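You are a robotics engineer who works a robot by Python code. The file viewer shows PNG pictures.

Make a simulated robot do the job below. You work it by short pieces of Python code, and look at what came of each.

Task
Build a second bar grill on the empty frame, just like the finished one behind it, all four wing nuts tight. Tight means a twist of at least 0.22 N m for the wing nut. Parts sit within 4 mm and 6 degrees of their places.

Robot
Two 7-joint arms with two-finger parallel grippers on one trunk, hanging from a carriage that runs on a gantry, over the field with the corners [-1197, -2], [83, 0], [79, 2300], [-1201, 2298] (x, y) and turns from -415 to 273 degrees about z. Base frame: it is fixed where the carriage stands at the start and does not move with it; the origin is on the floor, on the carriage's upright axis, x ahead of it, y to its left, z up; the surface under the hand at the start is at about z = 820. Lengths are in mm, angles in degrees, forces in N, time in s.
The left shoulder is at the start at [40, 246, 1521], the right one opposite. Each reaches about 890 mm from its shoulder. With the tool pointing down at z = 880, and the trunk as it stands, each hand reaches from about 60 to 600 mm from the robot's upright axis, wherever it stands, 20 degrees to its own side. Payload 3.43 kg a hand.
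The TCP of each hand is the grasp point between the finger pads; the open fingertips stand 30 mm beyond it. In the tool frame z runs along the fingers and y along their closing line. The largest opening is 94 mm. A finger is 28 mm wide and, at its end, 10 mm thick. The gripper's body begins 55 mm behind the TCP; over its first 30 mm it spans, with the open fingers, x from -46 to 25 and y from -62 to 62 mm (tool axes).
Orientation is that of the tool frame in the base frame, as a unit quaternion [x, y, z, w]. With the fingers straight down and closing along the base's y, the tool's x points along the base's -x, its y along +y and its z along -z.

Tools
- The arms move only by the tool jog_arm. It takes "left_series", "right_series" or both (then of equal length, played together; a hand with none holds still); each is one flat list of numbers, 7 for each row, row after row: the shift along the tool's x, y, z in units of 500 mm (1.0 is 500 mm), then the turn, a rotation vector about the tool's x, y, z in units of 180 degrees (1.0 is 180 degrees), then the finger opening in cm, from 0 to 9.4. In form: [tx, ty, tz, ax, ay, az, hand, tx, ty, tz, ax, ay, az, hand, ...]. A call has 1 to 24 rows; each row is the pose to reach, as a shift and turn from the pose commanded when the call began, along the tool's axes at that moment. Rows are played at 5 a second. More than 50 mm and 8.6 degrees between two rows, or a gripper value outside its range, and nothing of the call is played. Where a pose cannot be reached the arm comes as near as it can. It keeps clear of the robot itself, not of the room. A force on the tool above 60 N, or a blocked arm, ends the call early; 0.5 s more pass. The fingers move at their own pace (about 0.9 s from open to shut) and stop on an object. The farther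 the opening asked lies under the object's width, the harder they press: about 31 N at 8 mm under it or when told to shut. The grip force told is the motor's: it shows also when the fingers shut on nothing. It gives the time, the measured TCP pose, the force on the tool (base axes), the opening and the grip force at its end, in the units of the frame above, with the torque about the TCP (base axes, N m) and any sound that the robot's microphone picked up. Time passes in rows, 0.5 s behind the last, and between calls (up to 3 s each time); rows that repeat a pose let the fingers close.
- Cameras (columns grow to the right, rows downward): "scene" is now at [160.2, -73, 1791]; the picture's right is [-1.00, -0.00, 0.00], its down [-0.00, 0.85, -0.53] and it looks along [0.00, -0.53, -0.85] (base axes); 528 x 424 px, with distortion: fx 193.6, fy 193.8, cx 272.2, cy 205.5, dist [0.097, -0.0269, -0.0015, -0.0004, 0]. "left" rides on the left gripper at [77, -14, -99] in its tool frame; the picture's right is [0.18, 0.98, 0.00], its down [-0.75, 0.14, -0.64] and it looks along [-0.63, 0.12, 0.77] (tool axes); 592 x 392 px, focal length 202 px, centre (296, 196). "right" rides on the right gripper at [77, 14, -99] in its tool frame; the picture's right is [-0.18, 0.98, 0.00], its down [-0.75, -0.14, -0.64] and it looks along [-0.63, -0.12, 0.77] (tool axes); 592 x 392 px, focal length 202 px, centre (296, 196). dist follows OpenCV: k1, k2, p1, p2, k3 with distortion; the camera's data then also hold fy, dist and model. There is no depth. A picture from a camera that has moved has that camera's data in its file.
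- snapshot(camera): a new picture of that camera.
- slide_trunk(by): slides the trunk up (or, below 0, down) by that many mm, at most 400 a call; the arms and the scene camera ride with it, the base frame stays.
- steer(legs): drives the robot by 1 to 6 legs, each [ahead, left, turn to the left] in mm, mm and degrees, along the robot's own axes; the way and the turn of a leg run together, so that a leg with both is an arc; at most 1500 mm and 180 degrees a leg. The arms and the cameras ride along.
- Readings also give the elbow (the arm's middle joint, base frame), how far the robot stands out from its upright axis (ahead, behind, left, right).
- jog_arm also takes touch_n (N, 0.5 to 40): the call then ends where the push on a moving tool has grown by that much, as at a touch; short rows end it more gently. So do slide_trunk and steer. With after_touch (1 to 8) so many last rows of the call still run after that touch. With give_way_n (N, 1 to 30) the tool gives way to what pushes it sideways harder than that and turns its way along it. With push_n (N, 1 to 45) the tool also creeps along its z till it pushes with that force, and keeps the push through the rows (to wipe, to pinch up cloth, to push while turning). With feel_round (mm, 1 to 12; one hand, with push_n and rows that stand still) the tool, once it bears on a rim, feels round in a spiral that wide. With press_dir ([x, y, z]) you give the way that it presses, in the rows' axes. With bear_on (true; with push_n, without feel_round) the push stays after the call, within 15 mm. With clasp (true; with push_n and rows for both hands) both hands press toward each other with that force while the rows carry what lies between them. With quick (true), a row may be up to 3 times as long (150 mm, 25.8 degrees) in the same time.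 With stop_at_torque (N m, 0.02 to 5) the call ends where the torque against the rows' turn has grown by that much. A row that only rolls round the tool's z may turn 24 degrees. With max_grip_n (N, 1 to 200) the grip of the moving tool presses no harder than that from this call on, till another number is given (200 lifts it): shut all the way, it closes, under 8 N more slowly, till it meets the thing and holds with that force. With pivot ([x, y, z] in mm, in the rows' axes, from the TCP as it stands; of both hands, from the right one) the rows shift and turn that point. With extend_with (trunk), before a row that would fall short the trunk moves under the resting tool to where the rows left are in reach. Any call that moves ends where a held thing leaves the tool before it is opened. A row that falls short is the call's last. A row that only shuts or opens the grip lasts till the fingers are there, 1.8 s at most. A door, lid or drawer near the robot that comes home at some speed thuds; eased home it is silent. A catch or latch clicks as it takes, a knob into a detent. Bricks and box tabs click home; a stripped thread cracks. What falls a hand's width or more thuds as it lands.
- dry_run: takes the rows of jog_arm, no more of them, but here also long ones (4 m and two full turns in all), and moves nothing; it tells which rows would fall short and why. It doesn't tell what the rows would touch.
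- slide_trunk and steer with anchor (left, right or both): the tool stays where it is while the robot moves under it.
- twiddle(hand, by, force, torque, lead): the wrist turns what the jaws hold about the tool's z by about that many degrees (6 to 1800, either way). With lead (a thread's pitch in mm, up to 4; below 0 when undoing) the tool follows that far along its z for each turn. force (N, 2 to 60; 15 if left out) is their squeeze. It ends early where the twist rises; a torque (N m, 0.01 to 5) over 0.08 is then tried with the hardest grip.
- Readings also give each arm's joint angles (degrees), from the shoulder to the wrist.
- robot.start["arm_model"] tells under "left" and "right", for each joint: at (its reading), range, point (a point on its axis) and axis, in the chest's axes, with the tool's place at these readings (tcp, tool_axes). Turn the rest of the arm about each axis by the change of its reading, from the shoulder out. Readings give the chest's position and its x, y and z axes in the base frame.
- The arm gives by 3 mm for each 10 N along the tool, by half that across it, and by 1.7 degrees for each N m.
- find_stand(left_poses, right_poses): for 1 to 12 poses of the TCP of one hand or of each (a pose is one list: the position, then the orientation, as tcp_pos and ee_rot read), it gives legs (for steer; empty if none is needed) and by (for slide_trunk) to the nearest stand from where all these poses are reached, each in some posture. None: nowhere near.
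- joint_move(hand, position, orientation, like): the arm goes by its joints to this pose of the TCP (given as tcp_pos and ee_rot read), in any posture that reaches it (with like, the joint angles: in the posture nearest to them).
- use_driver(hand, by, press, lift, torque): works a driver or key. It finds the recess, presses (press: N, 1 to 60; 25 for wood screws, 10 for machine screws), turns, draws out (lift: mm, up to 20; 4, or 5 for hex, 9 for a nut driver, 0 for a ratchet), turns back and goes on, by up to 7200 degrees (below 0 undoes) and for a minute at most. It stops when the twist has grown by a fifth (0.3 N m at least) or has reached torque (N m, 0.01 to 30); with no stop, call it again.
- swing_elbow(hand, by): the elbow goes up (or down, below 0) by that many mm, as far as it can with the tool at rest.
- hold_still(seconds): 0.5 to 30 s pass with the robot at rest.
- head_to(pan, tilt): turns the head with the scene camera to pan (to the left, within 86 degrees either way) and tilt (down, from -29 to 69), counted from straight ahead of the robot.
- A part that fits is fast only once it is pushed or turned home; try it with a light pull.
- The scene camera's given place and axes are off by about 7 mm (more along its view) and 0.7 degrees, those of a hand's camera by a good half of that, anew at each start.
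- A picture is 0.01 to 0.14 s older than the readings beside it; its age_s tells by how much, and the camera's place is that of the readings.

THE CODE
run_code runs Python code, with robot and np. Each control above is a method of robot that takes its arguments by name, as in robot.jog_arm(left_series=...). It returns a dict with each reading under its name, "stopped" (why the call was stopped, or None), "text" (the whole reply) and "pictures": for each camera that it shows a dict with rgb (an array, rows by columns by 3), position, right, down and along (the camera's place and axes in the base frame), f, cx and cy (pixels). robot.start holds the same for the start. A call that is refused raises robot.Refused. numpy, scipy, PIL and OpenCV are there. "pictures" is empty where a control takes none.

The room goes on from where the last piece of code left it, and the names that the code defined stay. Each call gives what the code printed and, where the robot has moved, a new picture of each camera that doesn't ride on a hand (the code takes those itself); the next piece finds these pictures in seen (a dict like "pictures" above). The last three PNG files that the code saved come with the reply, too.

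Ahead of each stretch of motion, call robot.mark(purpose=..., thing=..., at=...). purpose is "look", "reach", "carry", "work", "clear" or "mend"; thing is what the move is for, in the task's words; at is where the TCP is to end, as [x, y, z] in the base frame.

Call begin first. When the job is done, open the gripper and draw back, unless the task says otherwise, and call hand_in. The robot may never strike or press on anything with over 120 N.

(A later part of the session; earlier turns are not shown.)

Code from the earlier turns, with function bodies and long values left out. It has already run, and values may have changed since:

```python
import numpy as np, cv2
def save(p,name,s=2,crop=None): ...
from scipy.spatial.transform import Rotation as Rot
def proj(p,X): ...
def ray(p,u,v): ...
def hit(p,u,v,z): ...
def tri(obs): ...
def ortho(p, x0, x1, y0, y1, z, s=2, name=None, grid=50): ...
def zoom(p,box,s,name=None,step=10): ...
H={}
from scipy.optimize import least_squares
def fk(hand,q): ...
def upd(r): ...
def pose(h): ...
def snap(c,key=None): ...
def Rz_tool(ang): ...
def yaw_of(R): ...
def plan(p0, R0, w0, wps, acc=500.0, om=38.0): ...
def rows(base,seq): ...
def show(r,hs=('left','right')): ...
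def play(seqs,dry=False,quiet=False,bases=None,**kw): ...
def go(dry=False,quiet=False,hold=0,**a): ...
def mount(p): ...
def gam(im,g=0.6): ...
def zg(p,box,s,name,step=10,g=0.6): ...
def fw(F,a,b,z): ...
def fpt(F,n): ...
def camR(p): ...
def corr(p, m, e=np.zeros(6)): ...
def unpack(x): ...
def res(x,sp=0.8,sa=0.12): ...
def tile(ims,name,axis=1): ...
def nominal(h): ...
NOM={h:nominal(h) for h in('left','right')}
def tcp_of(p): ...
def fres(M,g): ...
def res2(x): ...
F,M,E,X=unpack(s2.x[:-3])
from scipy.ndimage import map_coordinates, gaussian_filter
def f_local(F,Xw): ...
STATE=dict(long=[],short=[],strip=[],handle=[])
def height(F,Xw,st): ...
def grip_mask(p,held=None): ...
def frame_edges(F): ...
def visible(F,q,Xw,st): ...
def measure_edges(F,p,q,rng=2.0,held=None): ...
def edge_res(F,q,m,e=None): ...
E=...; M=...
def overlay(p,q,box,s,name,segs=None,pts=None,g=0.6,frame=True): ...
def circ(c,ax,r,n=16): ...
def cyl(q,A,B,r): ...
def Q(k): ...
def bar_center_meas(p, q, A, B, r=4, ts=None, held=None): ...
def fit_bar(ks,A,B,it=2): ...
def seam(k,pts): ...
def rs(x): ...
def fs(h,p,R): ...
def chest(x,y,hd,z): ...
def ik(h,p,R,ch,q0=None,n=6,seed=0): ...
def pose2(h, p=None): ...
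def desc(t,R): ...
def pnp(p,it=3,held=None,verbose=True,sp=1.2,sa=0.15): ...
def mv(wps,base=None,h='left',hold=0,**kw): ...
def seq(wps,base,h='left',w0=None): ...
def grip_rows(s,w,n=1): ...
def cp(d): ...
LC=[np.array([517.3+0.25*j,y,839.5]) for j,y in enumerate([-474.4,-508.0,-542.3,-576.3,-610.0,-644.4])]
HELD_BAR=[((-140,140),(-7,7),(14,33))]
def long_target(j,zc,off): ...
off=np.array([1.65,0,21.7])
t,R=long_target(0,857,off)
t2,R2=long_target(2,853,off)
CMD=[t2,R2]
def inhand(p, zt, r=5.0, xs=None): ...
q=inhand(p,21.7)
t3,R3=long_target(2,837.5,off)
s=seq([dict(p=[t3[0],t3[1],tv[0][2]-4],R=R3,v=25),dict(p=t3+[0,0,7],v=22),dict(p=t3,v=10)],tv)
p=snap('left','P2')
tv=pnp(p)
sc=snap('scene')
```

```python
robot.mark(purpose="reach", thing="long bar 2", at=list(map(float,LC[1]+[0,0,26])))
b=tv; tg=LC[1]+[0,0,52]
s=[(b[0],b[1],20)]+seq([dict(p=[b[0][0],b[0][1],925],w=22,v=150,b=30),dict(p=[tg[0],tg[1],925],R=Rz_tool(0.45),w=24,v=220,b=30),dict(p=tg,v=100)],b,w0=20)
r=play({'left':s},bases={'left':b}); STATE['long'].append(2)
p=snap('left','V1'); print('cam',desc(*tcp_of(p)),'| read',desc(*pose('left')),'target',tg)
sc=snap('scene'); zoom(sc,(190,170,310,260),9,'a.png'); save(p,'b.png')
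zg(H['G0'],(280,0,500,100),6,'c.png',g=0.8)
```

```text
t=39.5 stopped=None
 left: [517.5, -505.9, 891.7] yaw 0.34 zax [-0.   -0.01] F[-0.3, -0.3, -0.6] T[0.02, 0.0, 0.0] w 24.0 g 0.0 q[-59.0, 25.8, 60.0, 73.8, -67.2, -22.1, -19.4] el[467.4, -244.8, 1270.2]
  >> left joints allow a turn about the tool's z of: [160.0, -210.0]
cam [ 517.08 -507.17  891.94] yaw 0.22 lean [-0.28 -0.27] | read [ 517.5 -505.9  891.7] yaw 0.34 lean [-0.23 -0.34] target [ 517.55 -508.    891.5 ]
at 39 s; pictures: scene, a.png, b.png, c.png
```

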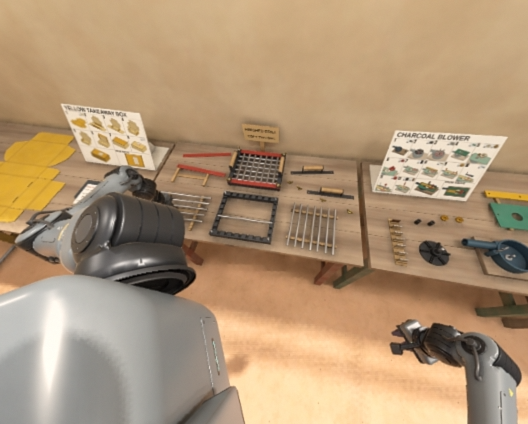

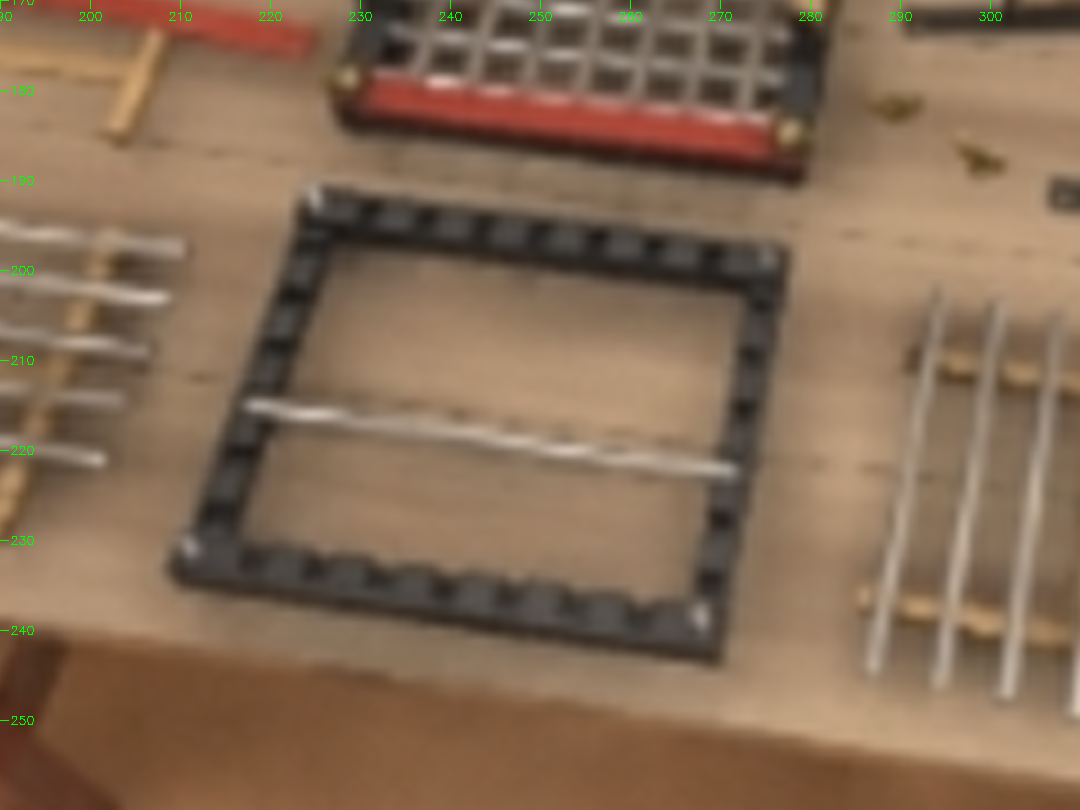

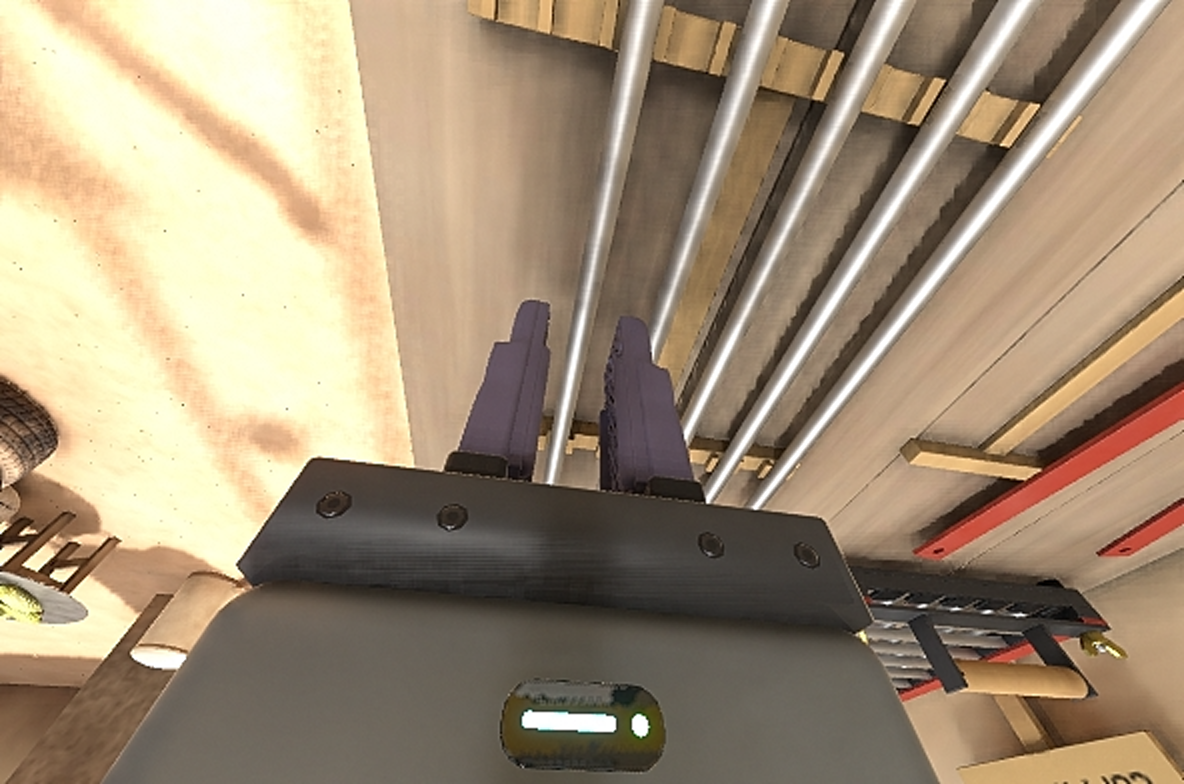

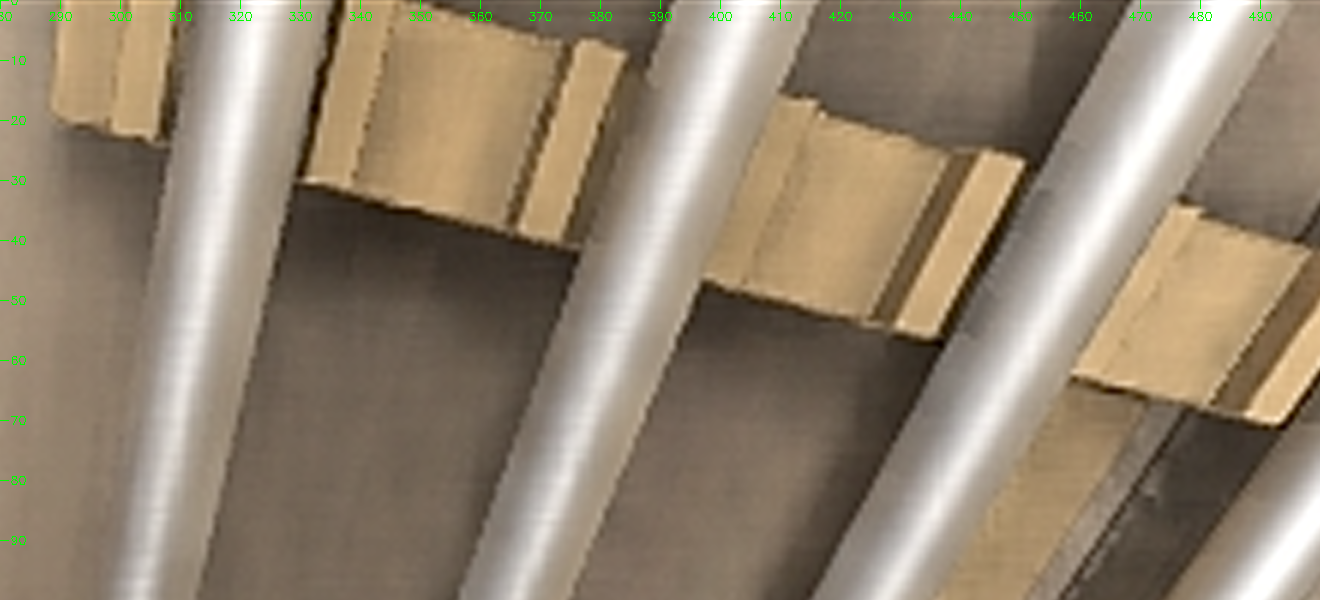

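```python
def meas_gen(p,q,A,B,N,hf,rng=2.0,held=None,pol0=None,thr=9,chan=None,minL=3,minw=0.45):
    ts=np.linspace(0.2,0.8,7); S=A[:,None]+(B-A)[:,None]*ts[None,:,None]
    def vis_(Xw):
        d=q['position']-Xw; d=d/d[...,2:3]; ok=np.ones(Xw.shape[:-1],bool)
        if hf is not None:
            for t in np.r_[0.7:14:0.7,14:75:2]:
                Y=Xw+d*t; ok&=hf(Y)<Y[...,2]
        return ok
    vis=vis_(S)&vis_(S-N[:,None]*1.2)&vis_(S+N[:,None]*1.2)&(((S-q['position'])@q['along'])>30)
    uv=proj(q,S); gm=grip_mask(p,held if held is not None else p.get('held')); Hh,Ww=gm.shape
    vis&=(uv[...,0]>4)&(uv[...,0]<Ww-5)&(uv[...,1]>4)&(uv[...,1]<Hh-5)
    ui=np.clip(np.round(uv).astype(int),0,[Ww-1,Hh-1]); vis&=gm[ui[...,1],ui[...,0]]==0
    g=p['rgb'].astype(float).mean(2) if chan is None else chan; out=[]; offs=np.arange(-rng-1.5,rng+1.51,0.1)
    for i in range(len(A)):
        if vis[i].sum()<5: continue
        u=uv[i][vis[i]]; t=u[-1]-u[0]; L=np.linalg.norm(t)
        if L<minL: continue
        t/=L; n=np.array([-t[1],t[0]]); dn=(proj(q,S[i,3]+N[i])-uv[i,3])@n
        if dn<0: n=-n;dn=-dn
        if dn<minw: continue
        uu=u[0]+np.linspace(0,1,max(7,int(L)))[:,None]*(u[-1]-u[0])
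        G=uu[:,None]+offs[None,:,None]*n; pr=map_coordinates(g,[G[...,1],G[...,0]],order=1).mean(0)
        d=np.zeros_like(pr); d[6:-6]=pr[12:]-pr[:-12]; c=np.abs(offs)<=rng
        pol=pol0 or np.sign(pr[np.argmin(np.abs(offs-1.8))]-pr[np.argmin(np.abs(offs+1.8))]); D=d*pol; k=np.argmax(D*c)
        if D[k]<thr or abs(offs[k])>rng-0.15: continue
        lo=k;hi=k
        while lo>0 and D[lo-1]>0.6*D[k]: lo-=1
        while hi<len(D)-1 and D[hi+1]>0.6*D[k]: hi+=1
        wv=D[lo:hi+1]-0.6*D[k]; o=(offs[lo:hi+1]*wv).sum()/wv.sum()
        tm=ts[vis[i]].mean(); um=proj(q,A[i]+(B[i]-A[i])*tm); out.append((i,tm,*(um+o*n),*n,pol))
    return np.array(out).reshape(-1,7)
def res_gen(q,A,B,m):
    i=m[:,0].astype(int); Xw=A[i]+(B[i]-A[i])*m[:,1:2]
    return ((proj(q,Xw)-m[:,2:4])*m[:,4:6]).sum(1)
def rack_edges(K):
    e=[]; bs=(np.arange(K['n'])-(K['n']-1)/2)*34; w=K['w']/2
    for s in(-1,1):
        a=s*K['RA']
        for d in(-1,1):
            for b in bs[:-1]: e.append((a+d*w,b+K['g2'],a+d*w,b+34-K['g2'],K['z0'],-d,0))
            for b in bs:
                e.append((a-w,b+d*K['g1'],a+w,b+d*K['g1'],K['z1'],0,d)); e.append((a-w,b+d*K['g2'],a+w,b+d*K['g2'],K['z1'],0,-d))
    e=np.array(e); A=fw(K,e[:,0],e[:,1],e[:,4]); return A,fw(K,e[:,2],e[:,3],e[:,4]),fw(K,e[:,0]+e[:,5],e[:,1]+e[:,6],e[:,4])-A
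def rack_h(K,present):
    def hf(Y):
        a,b=f_local(K,Y); h=np.zeros_like(a); j=np.clip(np.round(b/34+(K['n']-1)/2),0,K['n']-1); db=np.abs(b-(j-(K['n']-1)/2)*34)
        rail=np.abs(np.abs(a)-K['RA'])<K['w']/2; h[rail&(db<22)]=K['z0']; h[rail&(db>K['g1'])&(db<K['g2'])]=K['z1']
        m=np.isin(j,present)&(db<5.7)&(np.abs(a)<K['L']/2); h[m]=(K['z0']+5+np.sqrt(np.maximum(5.7**2-db**2,0)))[m]
        return h
    return hf
KL=dict(cx=517.7,cy=-559.3,yaw=0.45,RA=90,w=12,z0=834,z1=838,g1=6.5,g2=10,n=6,L=278)  # slot index 0 = farthest (-y)
PRES={'L2':range(6),'L3':range(6),'L4':range(6),'L5':range(6),'L6':range(6),'G0':range(6),'V1':range(5)}
E['L6']=np.array([-2.5,0,0,0,0,0]);E['L5']=np.zeros(6);E['G0']=np.zeros(6);E['V1']=np.zeros(6)
KN=['cx','cy','yaw','RA','w','z0','z1','g1','g2']; fr=['L4','L5','L6','G0','V1']
for it in range(4):
    ms={k:meas_gen(H[k],Q(k),*rack_edges(KL),rack_h(KL,list(PRES[k])),[3,2,1.5,1.5][it],pol0=1,thr=20) for k in PRES}
    def f(x):
        K=dict(KL,**dict(zip(KN,x))); A,B,_=rack_edges(K); o=[]
        for k in PRES:
            e=x[9+6*fr.index(k):15+6*fr.index(k)] if k in fr else E[k]
            o.append(res_gen(corr(H[k],M['left'],e),A,B,ms[k])/0.35)
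            if k in fr: o+=[e[:3]/1.2,e[3:]/0.12]
        return np.concatenate(o)
    s=least_squares(f,np.r_[[KL[n] for n in KN],np.concatenate([E[k] for k in fr])],loss='soft_l1'); KL.update(zip(KN,s.x))
    for i,k in enumerate(fr): E[k]=s.x[9+6*i:15+6*i]
print({k:round(float(v),2) for k,v in KL.items()})
for k in PRES: print(k,len(ms[k]),E[k],np.median(np.abs(res_gen(Q(k),*rack_edges(KL)[:2],ms[k]))).round(2))
A,B,_=rack_edges(KL); overlay(H['V1'],Q('V1'),(220,0,560,260),3.8,'a.png',list(zip(A,B)),frame=False,g=0.9);
```

```text
{'cx': 517.76, 'cy': -558.58, 'yaw': 0.43, 'RA': 89.9, 'w': 11.69, 'z0': 832.18, 'z1': 837.14, 'g1': 6.56, 'g2': 9.9, 'n': 6.0, 'L': 278.0}
L2 36 [ 1.23 -0.04 -0.26  0.   -0.04  0.07] 0.07
L3 36 [ 0.09 -0.55 -0.25 -0.04 -0.04 -0.08] 0.11
L4 31 [-0.38  0.37  0.29  0.06  0.02 -0.02] 0.12
L5 27 [-1.85 -0.93  0.84 -0.02  0.05  0.  ] 0.11
L6 15 [-2.41  0.4  -1.11  0.04 -0.02 -0.05] 0.07
G0 13 [-0.83 -0.41  1.08 -0.04  0.02  0.11] 0.03
V1 21 [-1.77  0.39  0.14  0.   -0.08  0.04] 0.08
at 39 s; pictures: a.png
```

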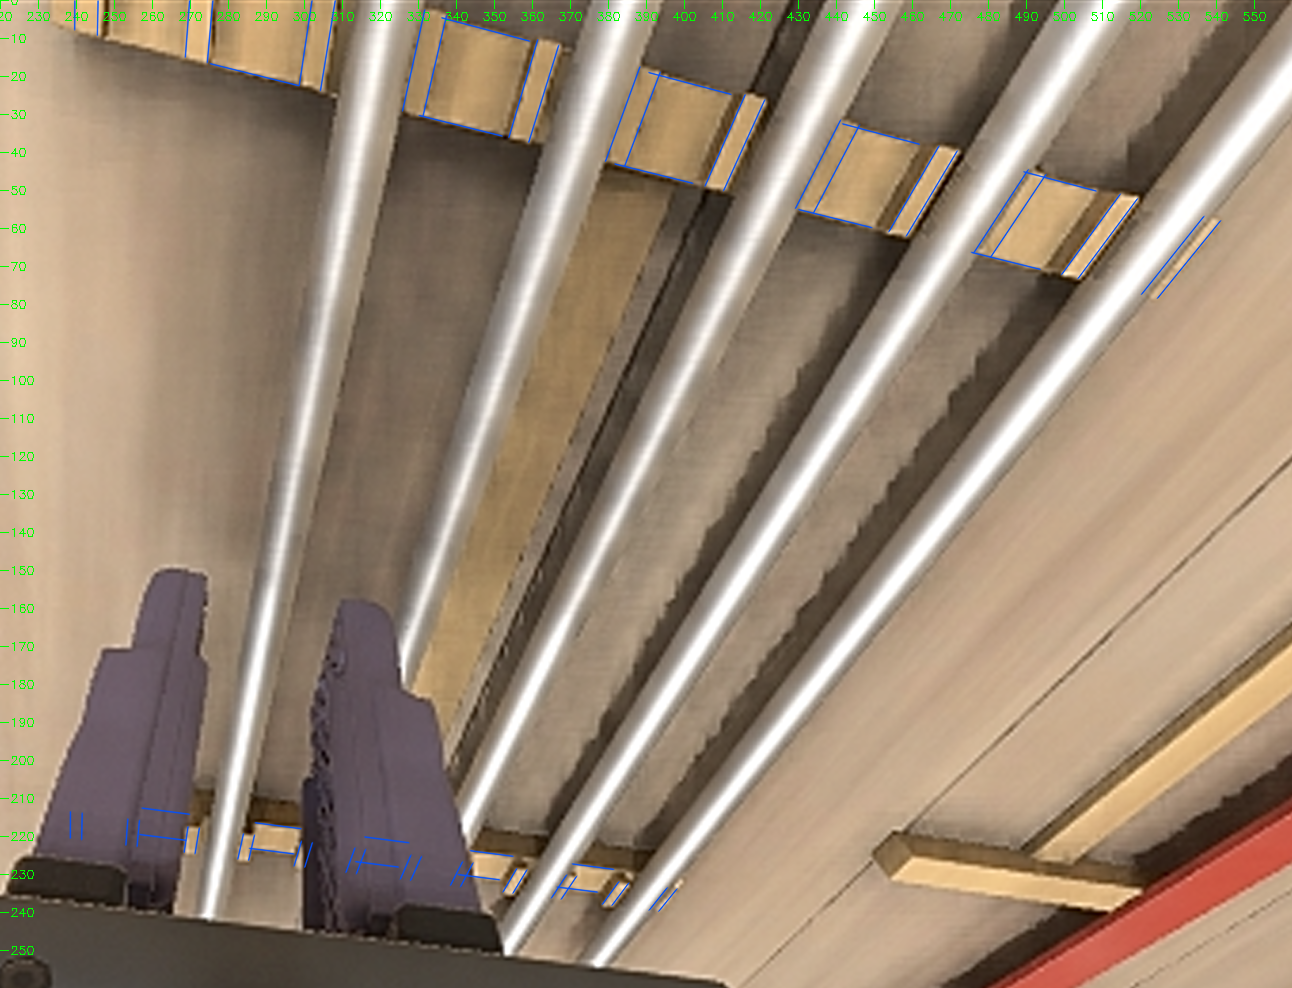

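```python
def with_e(p,e):
    q=dict(p); q['position']=p['position']+e[:3]; Re=Rot.from_rotvec(np.radians(e[3:]))
    for k in('right','down','along'): q[k]=Re.apply(p[k])
    return q
def loc_rack(p,K,present,e0=None,verbose=True):
    e=np.zeros(6) if e0 is None else np.array(e0,float); A,B,N=rack_edges(K)
    for rng in(5,3,1.5,1.5):
        m=meas_gen(p,corr(p,M['left'],e),A,B,N,rack_h(K,list(present)),rng,pol0=1,thr=20)
        s=least_squares(lambda e_: np.r_[res_gen(corr(p,M['left'],e_),A,B,m)/0.25,e_[:3]/1.5,e_[3:]/0.12],e,loss='soft_l1'); e=s.x
    p['e']=e
    if verbose: print('  rack',len(m),'edges, mad %.2f px'%np.median(np.abs(s.fun[:-6]*0.25)),'e',e,'sd',np.sqrt(np.diag(np.linalg.inv(s.jac.T@s.jac)))[[0,1,2,5]])
    return tcp_of(with_e(p,e))
def slot(K,i): return fw(K,0,(i-(K['n']-1)/2)*34,K['z0']+5)
def long_target(j,zc,off,tilt=0,db=0):
    c=fw(F,0,(2.5-j)*34.+db,zc); R=Rot.from_euler('z',F['yaw'],degrees=True)*Rot.from_euler('x',tilt,degrees=True)*Rz_tool(0); return c-R.apply(off),R
tv=loc_rack(H['V1'],KL,range(5),[-1,0,0,0,0,0]); print(desc(*tv))
g=slot(KL,4)+[0,0,26]; Rg=Rz_tool(KL['yaw']); off=np.array([0,0,26.])
t,R=long_target(0,853.5,off,40,-0.7)
s=seq([dict(p=g,R=Rg,v=70),dict(p=[g[0],g[1],918],v=120,b=25),dict(p=[t[0],t[1],t[2]+36],R=R,v=220,b=22),dict(p=t,v=90),dict(p=t-[0,0,14],v=90)],tv)
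play({'left':s},bases={'left':tv},dry=True);
t5,R5=long_target(5,853.5,off,-40,0.7)
s=seq([dict(p=g,R=Rg,v=70),dict(p=[g[0],g[1],918],v=120,b=25),dict(p=[t5[0],t5[1],t5[2]+36],R=R5,v=220,b=22),dict(p=t5,v=90),dict(p=t5-[0,0,14],v=90)],tv)
play({'left':s},bases={'left':tv},dry=True);
```

```text
rack 25 edges, mad 0.17 px e [-1.93  0.33  0.12  0.04 -0.13  0.04] sd [0.33 0.29 0.34 0.04]
[ 515.39 -506.83  891.87] yaw 0.27 lean [-0.14 -0.23]
every row is in reach
every row is in reach
at 39 s; pictures: scene
```

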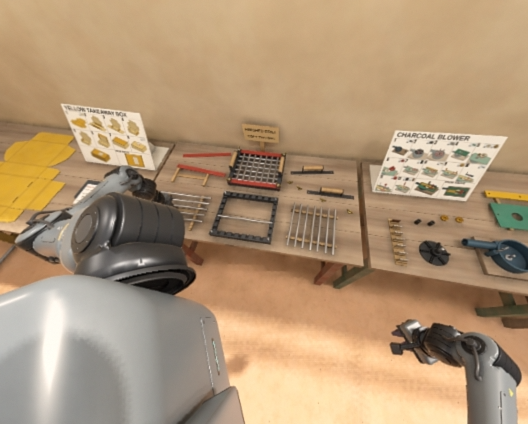

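```python
def pick(K,i,present,tv,Rg,zt,key):
    c=slot(K,i); g=c+[0,0,zt]
    s=seq([dict(p=[g[0],g[1],g[2]+14],R=Rg,v=70,b=8),dict(p=g,v=50)],tv); s+=grip_rows(s,0)
    r=play({'left':s},bases={'left':tv})
    p=snap('left',key); p['held']=HELD_BAR
    t2=loc_rack(p,K,present,H_laste)
    off=t2[1].inv().apply(c-t2[0]); print('grasp',desc(*t2),'target',g,'bar in hand',off)
    return t2,np.array([off[0],0,off[2]]),(g,Rg)
H_laste=H['V1']['e']
tg,off,CMD=pick(KL,4,range(5),tv,Rg,26,'G1')
A,B,_=rack_edges(KL); overlay(H['G1'],corr(H['G1'],M['left'],H['G1']['e']),(200,0,592,270),3.2,'a.png',list(zip(A,B)),frame=False,g=0.9);
```

```text
t=41.2 stopped=None
 left: [520.0, -509.4, 864.3] yaw 0.69 zax [ 0.01 -0.  ] F[0.0, 0.6, -0.3] T[-0.04, -0.04, -0.04] w 9.4 g 30.6 q[-53.7, 25.5, 59.5, 67.5, -65.0, -25.2, -25.2] el[455.7, -253.6, 1246.6]
  >> left joints allow a turn about the tool's z of: [160.0, -360.0]
  rack 17 edges, mad 0.09 px e [-1.58  0.59 -1.01  0.02  0.02  0.09] sd [0.29 0.26 0.43 0.04]
grasp [ 518.02 -508.57  863.63] yaw 0.76 lean [ 0.29 -0.14] target [ 517.37 -507.58  863.18] bar in hand [-0.77 -1.06 26.45]
at 41 s; pictures: scene, a.png
```

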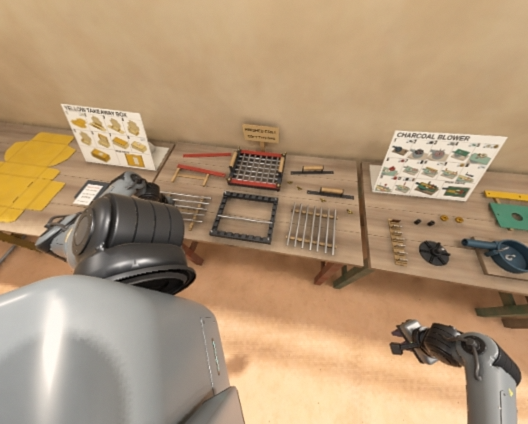

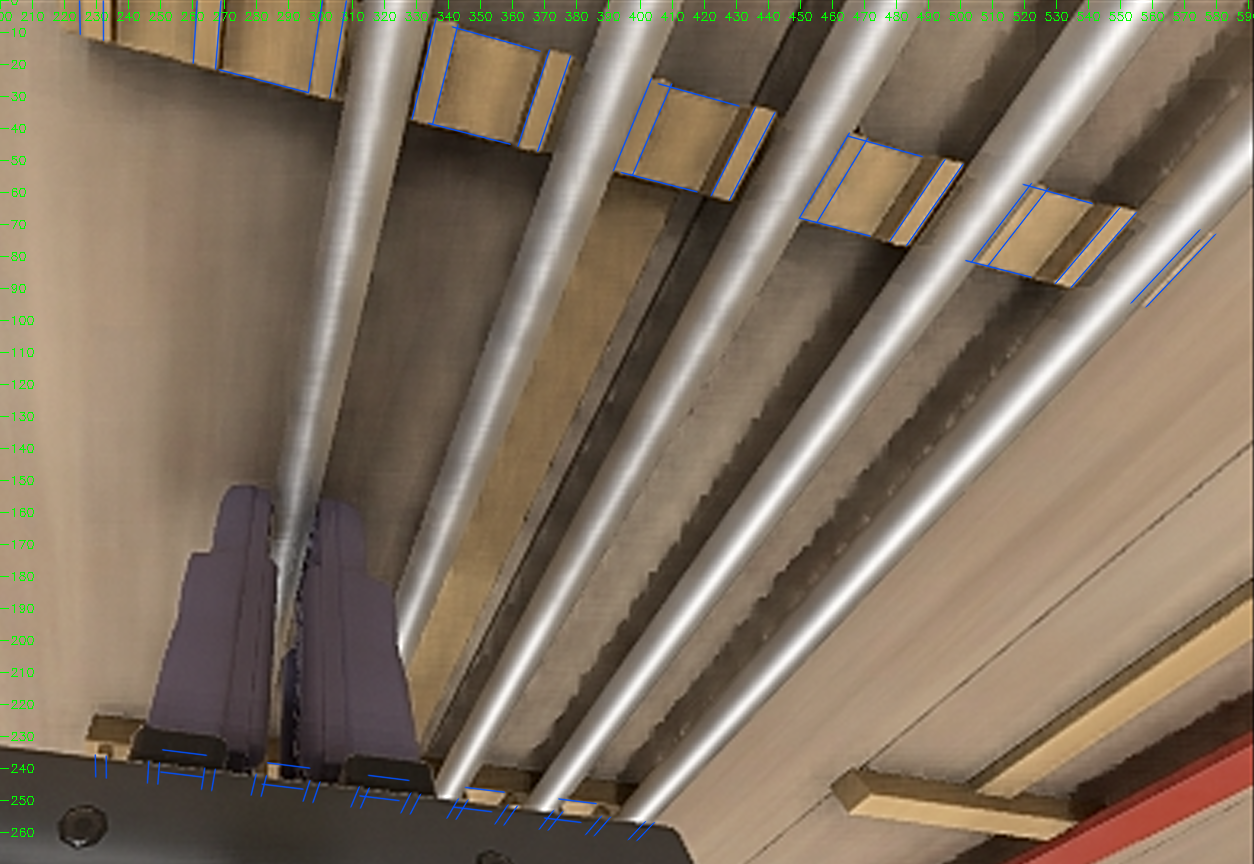

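```python
def bar_pitch(tg,K):
    d=tg[1].inv().apply(fw(K,1,0,0)-fw(K,0,0,0)); d=d*np.sign(d[0]); return np.degrees(np.arctan2(d[2],d[0]))
def long_target(j,zc,off,tilt=0,db=0,pitch=0):
    c=fw(F,0,(2.5-j)*34.+db,zc); R=Rot.from_euler('z',F['yaw'],degrees=True)*Rot.from_euler('x',tilt,degrees=True)*Rz_tool(0)*Rot.from_euler('y',pitch,degrees=True); return c-R.apply(off),R
def ends(tv,off,pitch,L):
    d=np.array([np.cos(np.radians(pitch)),0,np.sin(np.radians(pitch))]); o=[]
    for s in(-1,1):
        Y=tv[0]+tv[1].apply(off+s*L/2*d); o.append(np.r_[f_local(F,Y),Y[2]])
    return np.array(o)
pit=bar_pitch(tg,KL); print('pitch',pit)
t,R=long_target(0,854,off,40,-0.7,pit)
robot.mark(purpose="carry", thing="long bar 2, to the front notches", at=list(map(float,t-[0,0,14])))
r=mv([dict(p=[tg[0][0],tg[0][1],920],v=120,b=25),dict(p=[t[0],t[1],t[2]+38],R=R,v=220,b=22),dict(p=t,v=80)],base=tg)
p=snap('left','P3'); p['held']=HELD_BAR; p['st']=cp(STATE)
print('cam',desc(*tcp_of(p)),'| read',desc(*pose('left'))); tv=pnp(p); print('vis',desc(*tv),'target',t); print(ends(tv,off,pit,278))
overlay(p,corr(p,M['left'],p['e']),(0,0,592,300),2.3,'a.png');
q=inhand(p,off[2]); ortho(q,-20,95,-25,25,off[2],10,'b.png',10);
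```

```text
pitch 0.28998564694326884
t=44.5 stopped=None
 left: [175.3, -501.6, 875.5] yaw -0.12 zax [0.01 0.64] F[0.3, 0.7, -2.1] T[-0.06, -0.01, 0.0] w 9.4 g 30.7 q[3.4, 64.4, -37.5, 66.5, -80.7, 14.4, 38.9] el[302.6, -500.0, 1270.8]
  >> left joints allow a turn about the tool's z of: [220.0, -130.0]
cam [ 173.86 -501.76  874.54] yaw -0.13 lean [ 0.26 36.74] | read [ 175.3 -501.6  875.5] yaw -0.12 lean [ 0.32 36.74]
  pnp 12 edges, mad 0.44 px e [ 0.75 -0.32  1.49  0.08  0.   -0.04] sd [0.42 0.71 0.84 0.15]
vis [ 174.64 -501.9   876.1 ] yaw -0.17 lean [ 0.28 36.8 ] target [ 173.24 -501.54  874.27]
[[-137.57   84.17  855.81]
 [ 140.43   83.68  855.84]]
at 45 s; pictures: scene, a.png, b.png
```

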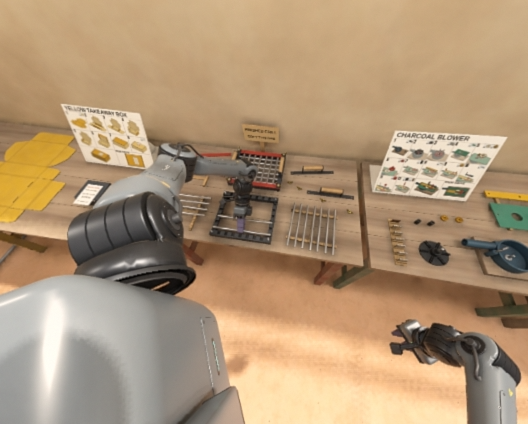

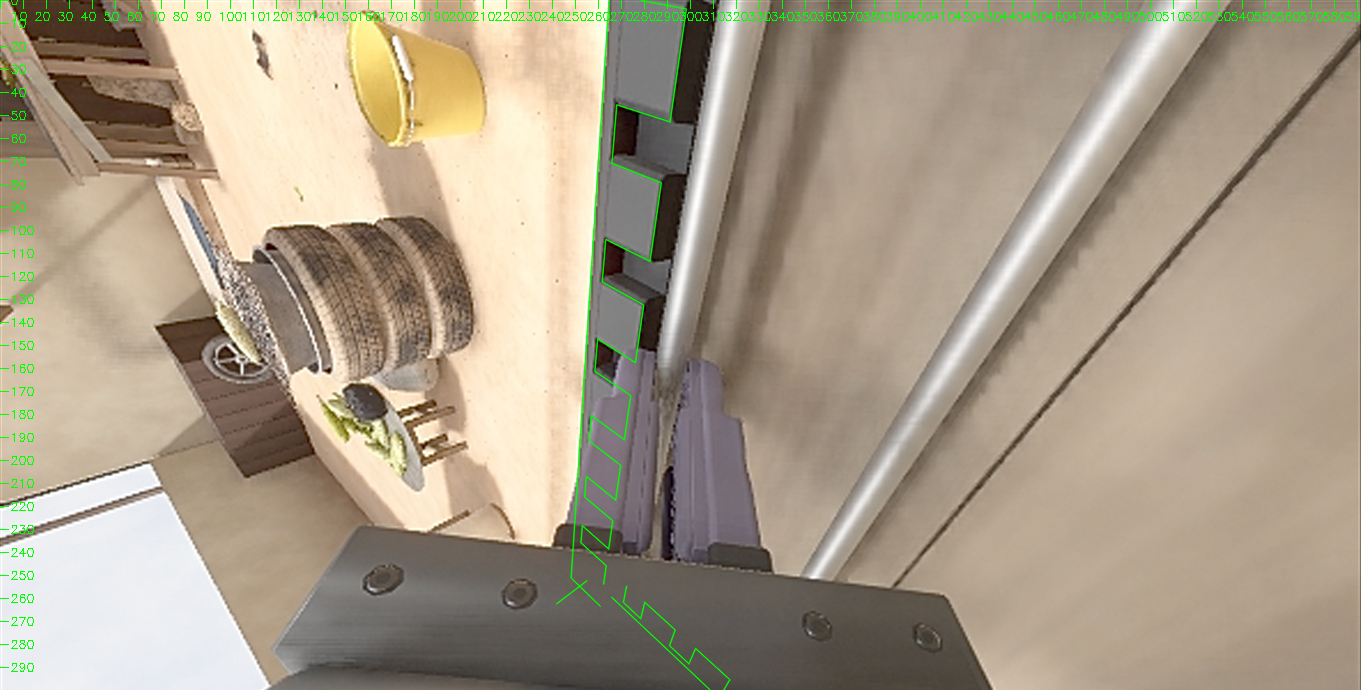

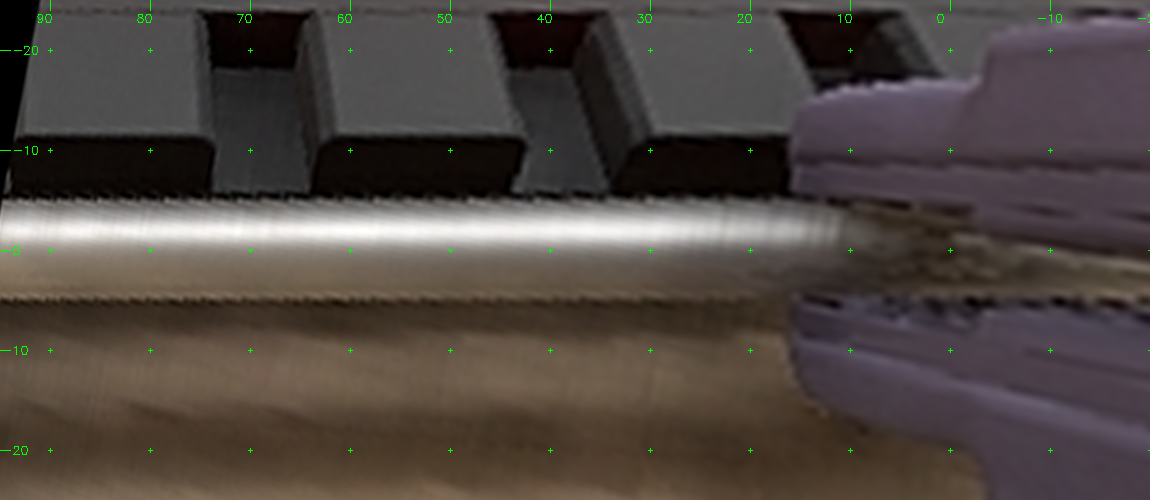

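```python
def seat(tv,t3,R3,off,pit,L,key,touch=3.5,fast=7):
    s=seq([dict(p=[t3[0],t3[1],tv[0][2]-4],R=R3,v=25),dict(p=t3+[0,0,fast],v=24),dict(p=t3,v=11)],tv)
    r=play({'left':s},bases={'left':tv},touch_n=touch)
    p=snap('left',key); p['held']=HELD_BAR; p['st']=cp(STATE)
    t2=pnp(p); print('vis',desc(*t2),'target',t3); print(ends(t2,off,pit,L)); return t2,r
t3,R3=long_target(0,838,off,40,-0.4,pit)
tv,r=seat(tv,t3,R3,off,pit,278,'P4')
sc=snap('scene'); zoom(sc,(190,170,310,260),9,'a.png'); p=H['P4']; overlay(p,corr(p,M['left'],p['e']),(200,0,400,200),5,'b.png');
```

```text
t=45.9 stopped=stopped in row 4 (left hand): the force on the tool changed by as much as was asked; the commanded pose now lies on the row's line, as far along as the tool got
 left: [173.2, -501.0, 865.8] yaw -0.19 zax [0.   0.64] F[0.8, -1.5, -1.8] T[-0.02, -0.06, -0.06] w 9.4 g 31.1 q[7.4, 64.8, -44.9, 65.7, -77.5, 17.0, 39.6] el[294.0, -505.4, 1272.2]
  >> left joints allow a turn about the tool's z of: [220.0, -130.0] | stopped in row 4 (left hand): the force on the tool changed by as much as was asked; the commanded pose now lies on the row's line, as far along as the tool got
  pnp 13 edges, mad 0.48 px e [ 0.14 -0.08  2.11  0.07  0.07 -0.07] sd [0.44 0.7  0.82 0.15]
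vis [ 173.35 -501.57  867.6 ] yaw -0.33 lean [ 0.37 36.59] target [ 173.24 -501.24  858.27]
[[-138.82   84.78  847.28]
 [ 139.18   83.54  847.2 ]]
at 46 s; pictures: scene, a.png, b.png
```

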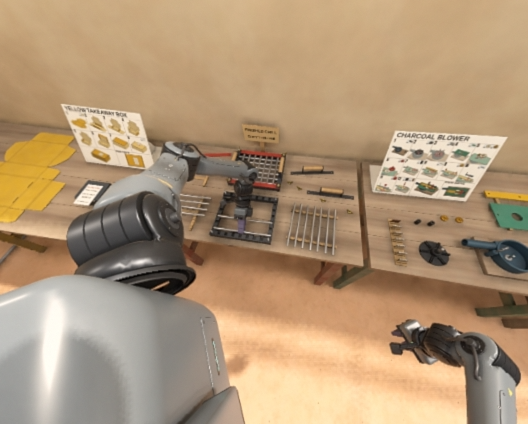

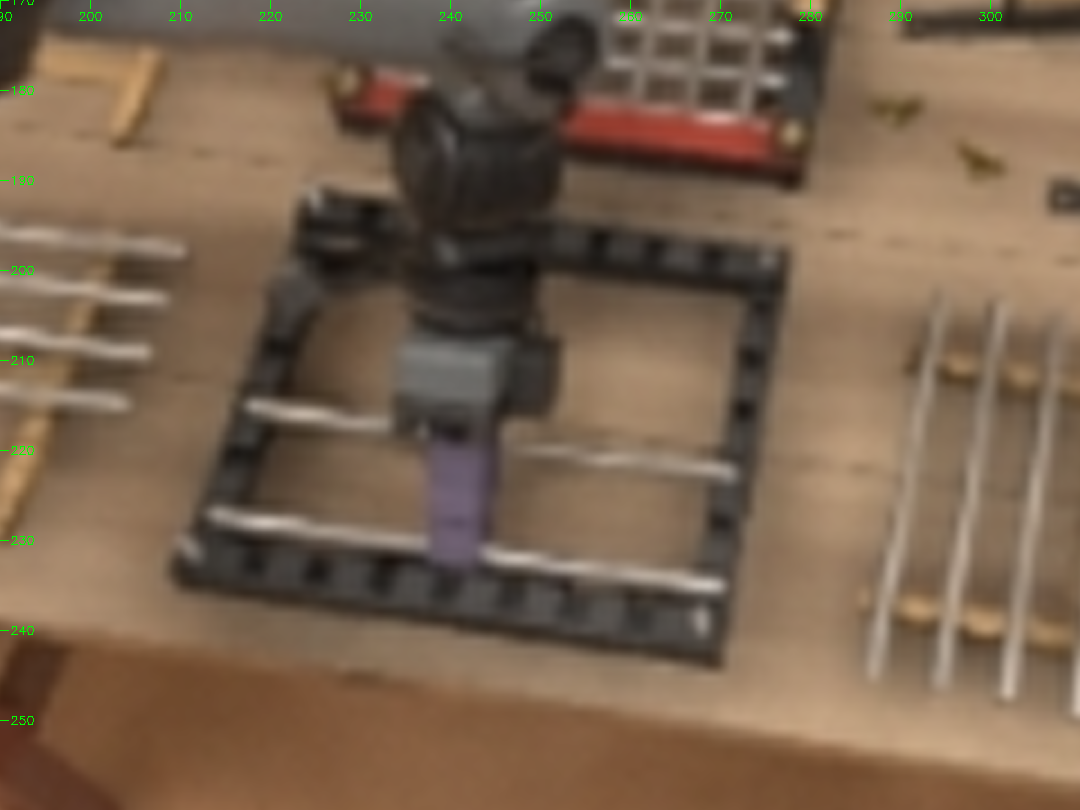

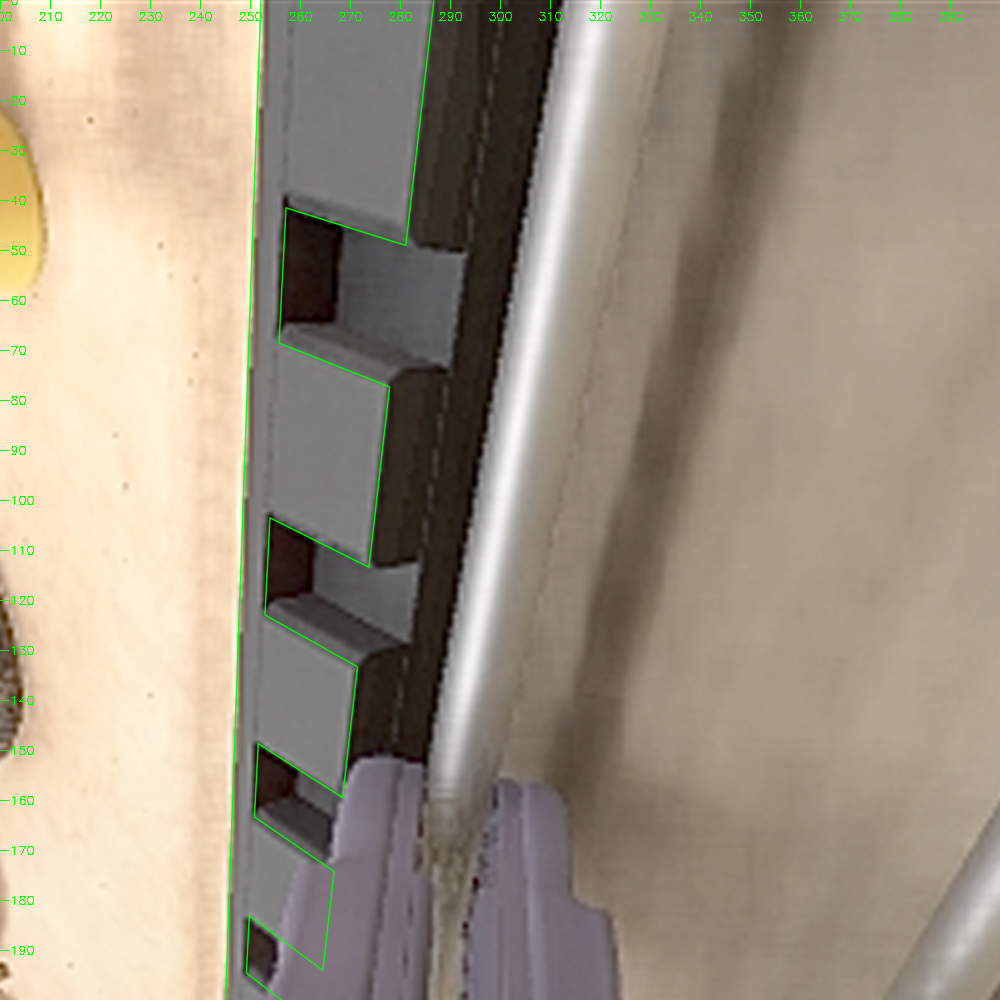

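```python
t3,R3=long_target(0,838,off,40,0,pit)
s=seq([dict(p=[t3[0],t3[1],tv[0][2]-1.5],R=R3,v=10),dict(p=t3,v=12)],tv)
r=play({'left':s},bases={'left':tv},touch_n=8)
p=snap('left','P5'); p['held']=HELD_BAR; p['st']=cp(STATE)
tv=pnp(p); print('vis',desc(*tv),'target',t3); print(ends(tv,off,pit,278))
```

```text
t=47.6 stopped=stopped in row 5 (left hand): the force on the tool changed by as much as was asked; the commanded pose now lies on the row's line, as far along as the tool got
 left: [173.8, -501.9, 859.9] yaw 0.07 zax [0.   0.65] F[0.2, -1.4, -0.5] T[-0.07, 0.02, -0.04] w 9.4 g 31.0 q[12.6, 65.2, -54.2, 64.4, -74.2, 21.1, 40.4] el[286.1, -512.5, 1278.5]
  >> left joints allow a turn about the tool's z of: [230.0, -130.0] | stopped in row 5 (left hand): the force on the tool changed by as much as was asked; the commanded pose now lies on the row's line, as far along as the tool got
  pnp 15 edges, mad 0.30 px e [-0.12 -0.67  1.58  0.11  0.03 -0.02] sd [0.38 0.65 0.7  0.14]
vis [ 173.56 -501.98  861.  ] yaw 0.03 lean [ 0.08 37.03] target [ 173.24 -500.84  858.27]
[[-138.75   83.71  841.02]
 [ 139.25   84.2   840.61]]
at 48 s; pictures: scene
```

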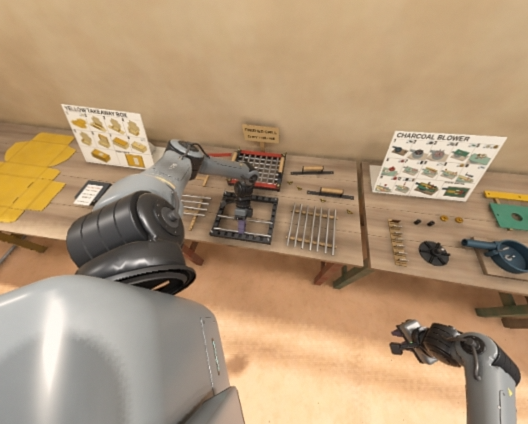

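```python
def leave_to(tv,K,i,Rg,key,present,name,wrel=13.2,back=22,zc=922,w=24,e0=None):
    global H_laste
    c=slot(K,i); tg_=c+[0,0,52]; robot.mark(purpose="reach", thing=name, at=list(map(float,c+[0,0,26])))
    up=tv[0]-tv[1].apply([0,0,back])
    wp=[dict(p=up,w=wrel,v=90,b=10),dict(p=[up[0],up[1],zc],w=max(wrel,17),v=150,b=25),dict(p=[tg_[0],tg_[1],zc],R=Rg,w=w,v=220,b=28),dict(p=tg_,v=100)]
    s=[(tv[0],tv[1],wrel)]+seq(wp,tv,w0=wrel)
    r=play({'left':s},bases={'left':tv})
    p=snap('left',key); t2=loc_rack(p,K,present,H_laste if e0 is None else e0); H_laste=p['e']; print('hover',desc(*t2),'target',tg_); return t2
tv=leave_to(tv,KL,3,Rg,'V2',range(4),"long bar 3"); STATE['long'].append(0)
sc=snap('scene'); zoom(sc,(190,170,310,260),9,'a.png');
```

```text
t=51.4 stopped=None
 left: [517.6, -538.7, 887.3] yaw 0.34 zax [0. 0.] F[-0.6, 0.4, 0.1] T[-0.02, 0.0, -0.01] w 24.1 g 0.1 q[-19.8, 88.7, -94.9, 76.0, 25.0, 11.3, 63.6] el[364.8, -504.0, 1397.6]
  >> left joints allow a turn about the tool's z of: [230.0, -100.0]
  rack 17 edges, mad 0.16 px e [-1.15  0.36 -0.68  0.09  0.07  0.03] sd [0.33 0.4  0.4  0.05]
hover [ 515.82 -538.77  887.24] yaw 0.35 lean [0.1  0.14] target [ 517.63 -541.58  889.18]
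at 51 s; pictures: scene, a.png
```

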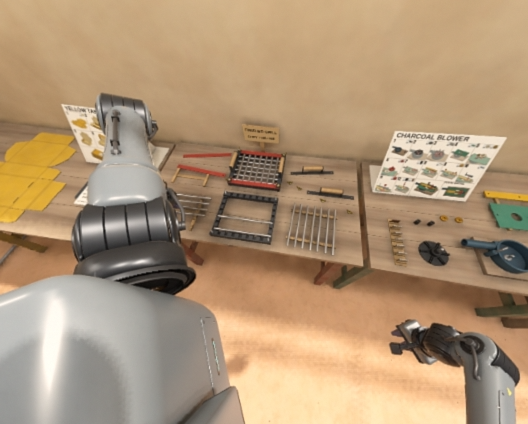

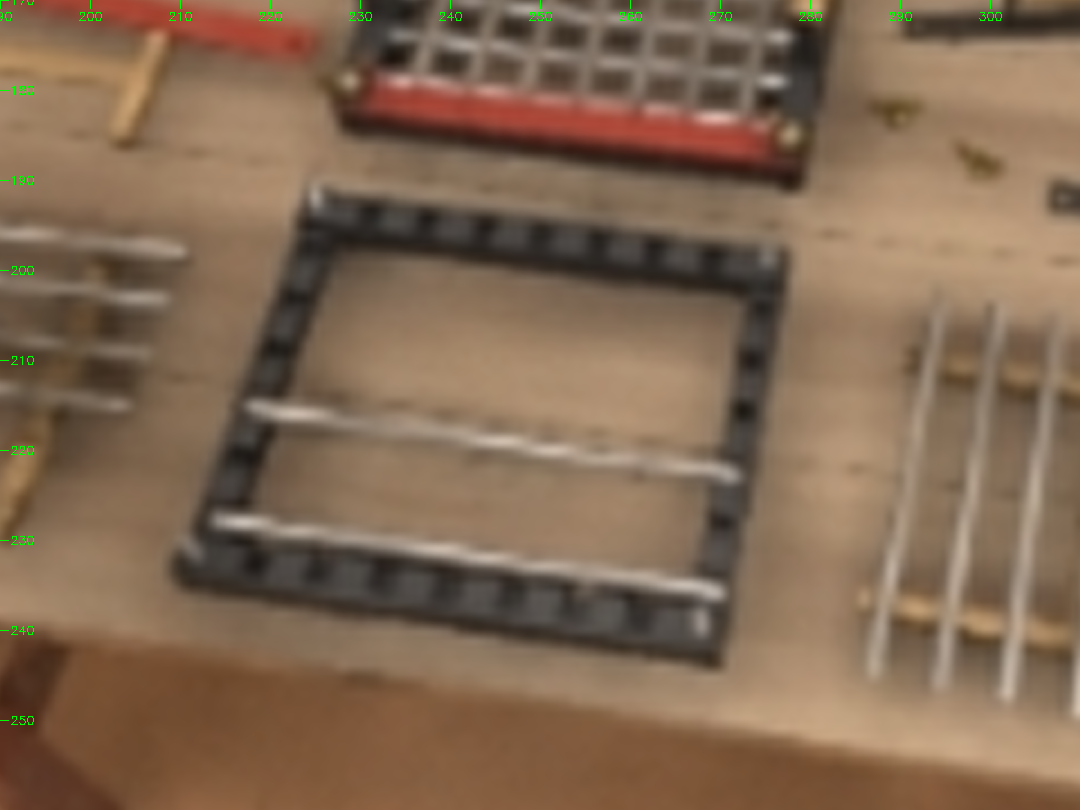

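```python
tg,off,CMD=pick(KL,3,range(4),tv,Rg,26,'G2'); pit=bar_pitch(tg,KL); print('pitch',pit)
t,R=long_target(5,855,off,-40,0,pit)
wp=[dict(p=[tg[0][0],tg[0][1],920],v=120,b=25),dict(p=[t[0],t[1],t[2]+38],R=R,v=220,b=22),dict(p=t,v=80)]
mv(wp+[dict(p=t-[0,0,16])],base=tg,dry=True);
```

```text
t=52.9 stopped=None
 left: [519.7, -541.8, 864.1] yaw 0.80 zax [0. 0.] F[-1.0, -0.3, 0.9] T[-0.03, 0.0, -0.03] w 9.1 g 31.3 q[-19.4, 84.6, -94.1, 70.9, 23.8, 12.3, 64.6] el[371.2, -499.3, 1377.9]
  >> left joints allow a turn about the tool's z of: [240.0, -110.0]
  rack 15 edges, mad 0.06 px e [-1.14  0.16  0.63 -0.04  0.01 -0.02] sd [0.28 0.26 0.37 0.04]
grasp [ 517.38 -541.6   863.71] yaw 0.85 lean [ 0.17 -0.07] target [ 517.63 -541.58  863.18] bar in hand [ 0.17 -0.05 26.54]
pitch 0.173597288569082
every row is in reach
at 53 s; pictures: scene
```

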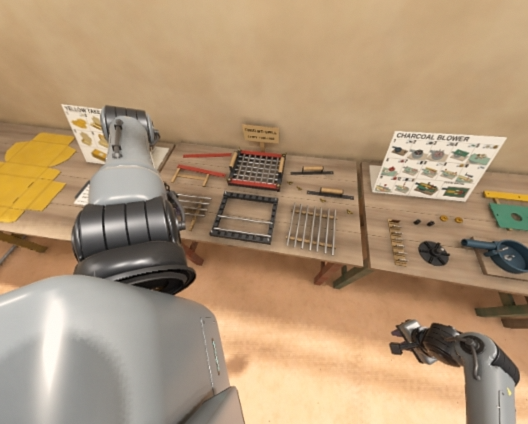

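```python
def hover(wp,tg,key,off,pit,L):
    r=mv(wp,base=tg)
    p=snap('left',key); p['held']=HELD_BAR; p['st']=cp(STATE)
    tv=pnp(p); print('vis',desc(*tv),'target',wp[-1]['p']); print(ends(tv,off,pit,L)); return tv
robot.mark(purpose="carry", thing="long bar 3, to the back notches", at=list(map(float,t-[0,0,15])))
tv=hover(wp,tg,'P6',off,pit,278); p=H['P6']
overlay(p,corr(p,M['left'],p['e']),(0,0,592,300),2.3,'a.png');
```

```text
t=56.1 stopped=None
 left: [174.8, -634.2, 877.6] yaw -0.01 zax [-0.01 -0.64] F[-0.1, 0.0, -2.0] T[0.06, -0.01, 0.0] w 9.1 g 31.0 q[-0.9, 79.9, -68.4, 99.4, 8.4, -51.2, 43.3] el[338.0, -513.4, 1347.9]
  >> left joints allow a turn about the tool's z of: [220.0, -260.0]
  pnp 11 edges, mad 0.17 px e [ 0.08 -0.37  0.33 -0.03  0.01  0.01] sd [0.39 0.59 0.47 0.14]
vis [ 174.2  -635.41  877.41] yaw 0.12 lean [ -0.28 -36.82] target [ 172.64 -636.78  875.33]
[[-137.67  -83.36  858.53]
 [ 140.31  -83.89  855.61]]
at 56 s; pictures: scene, a.png
```

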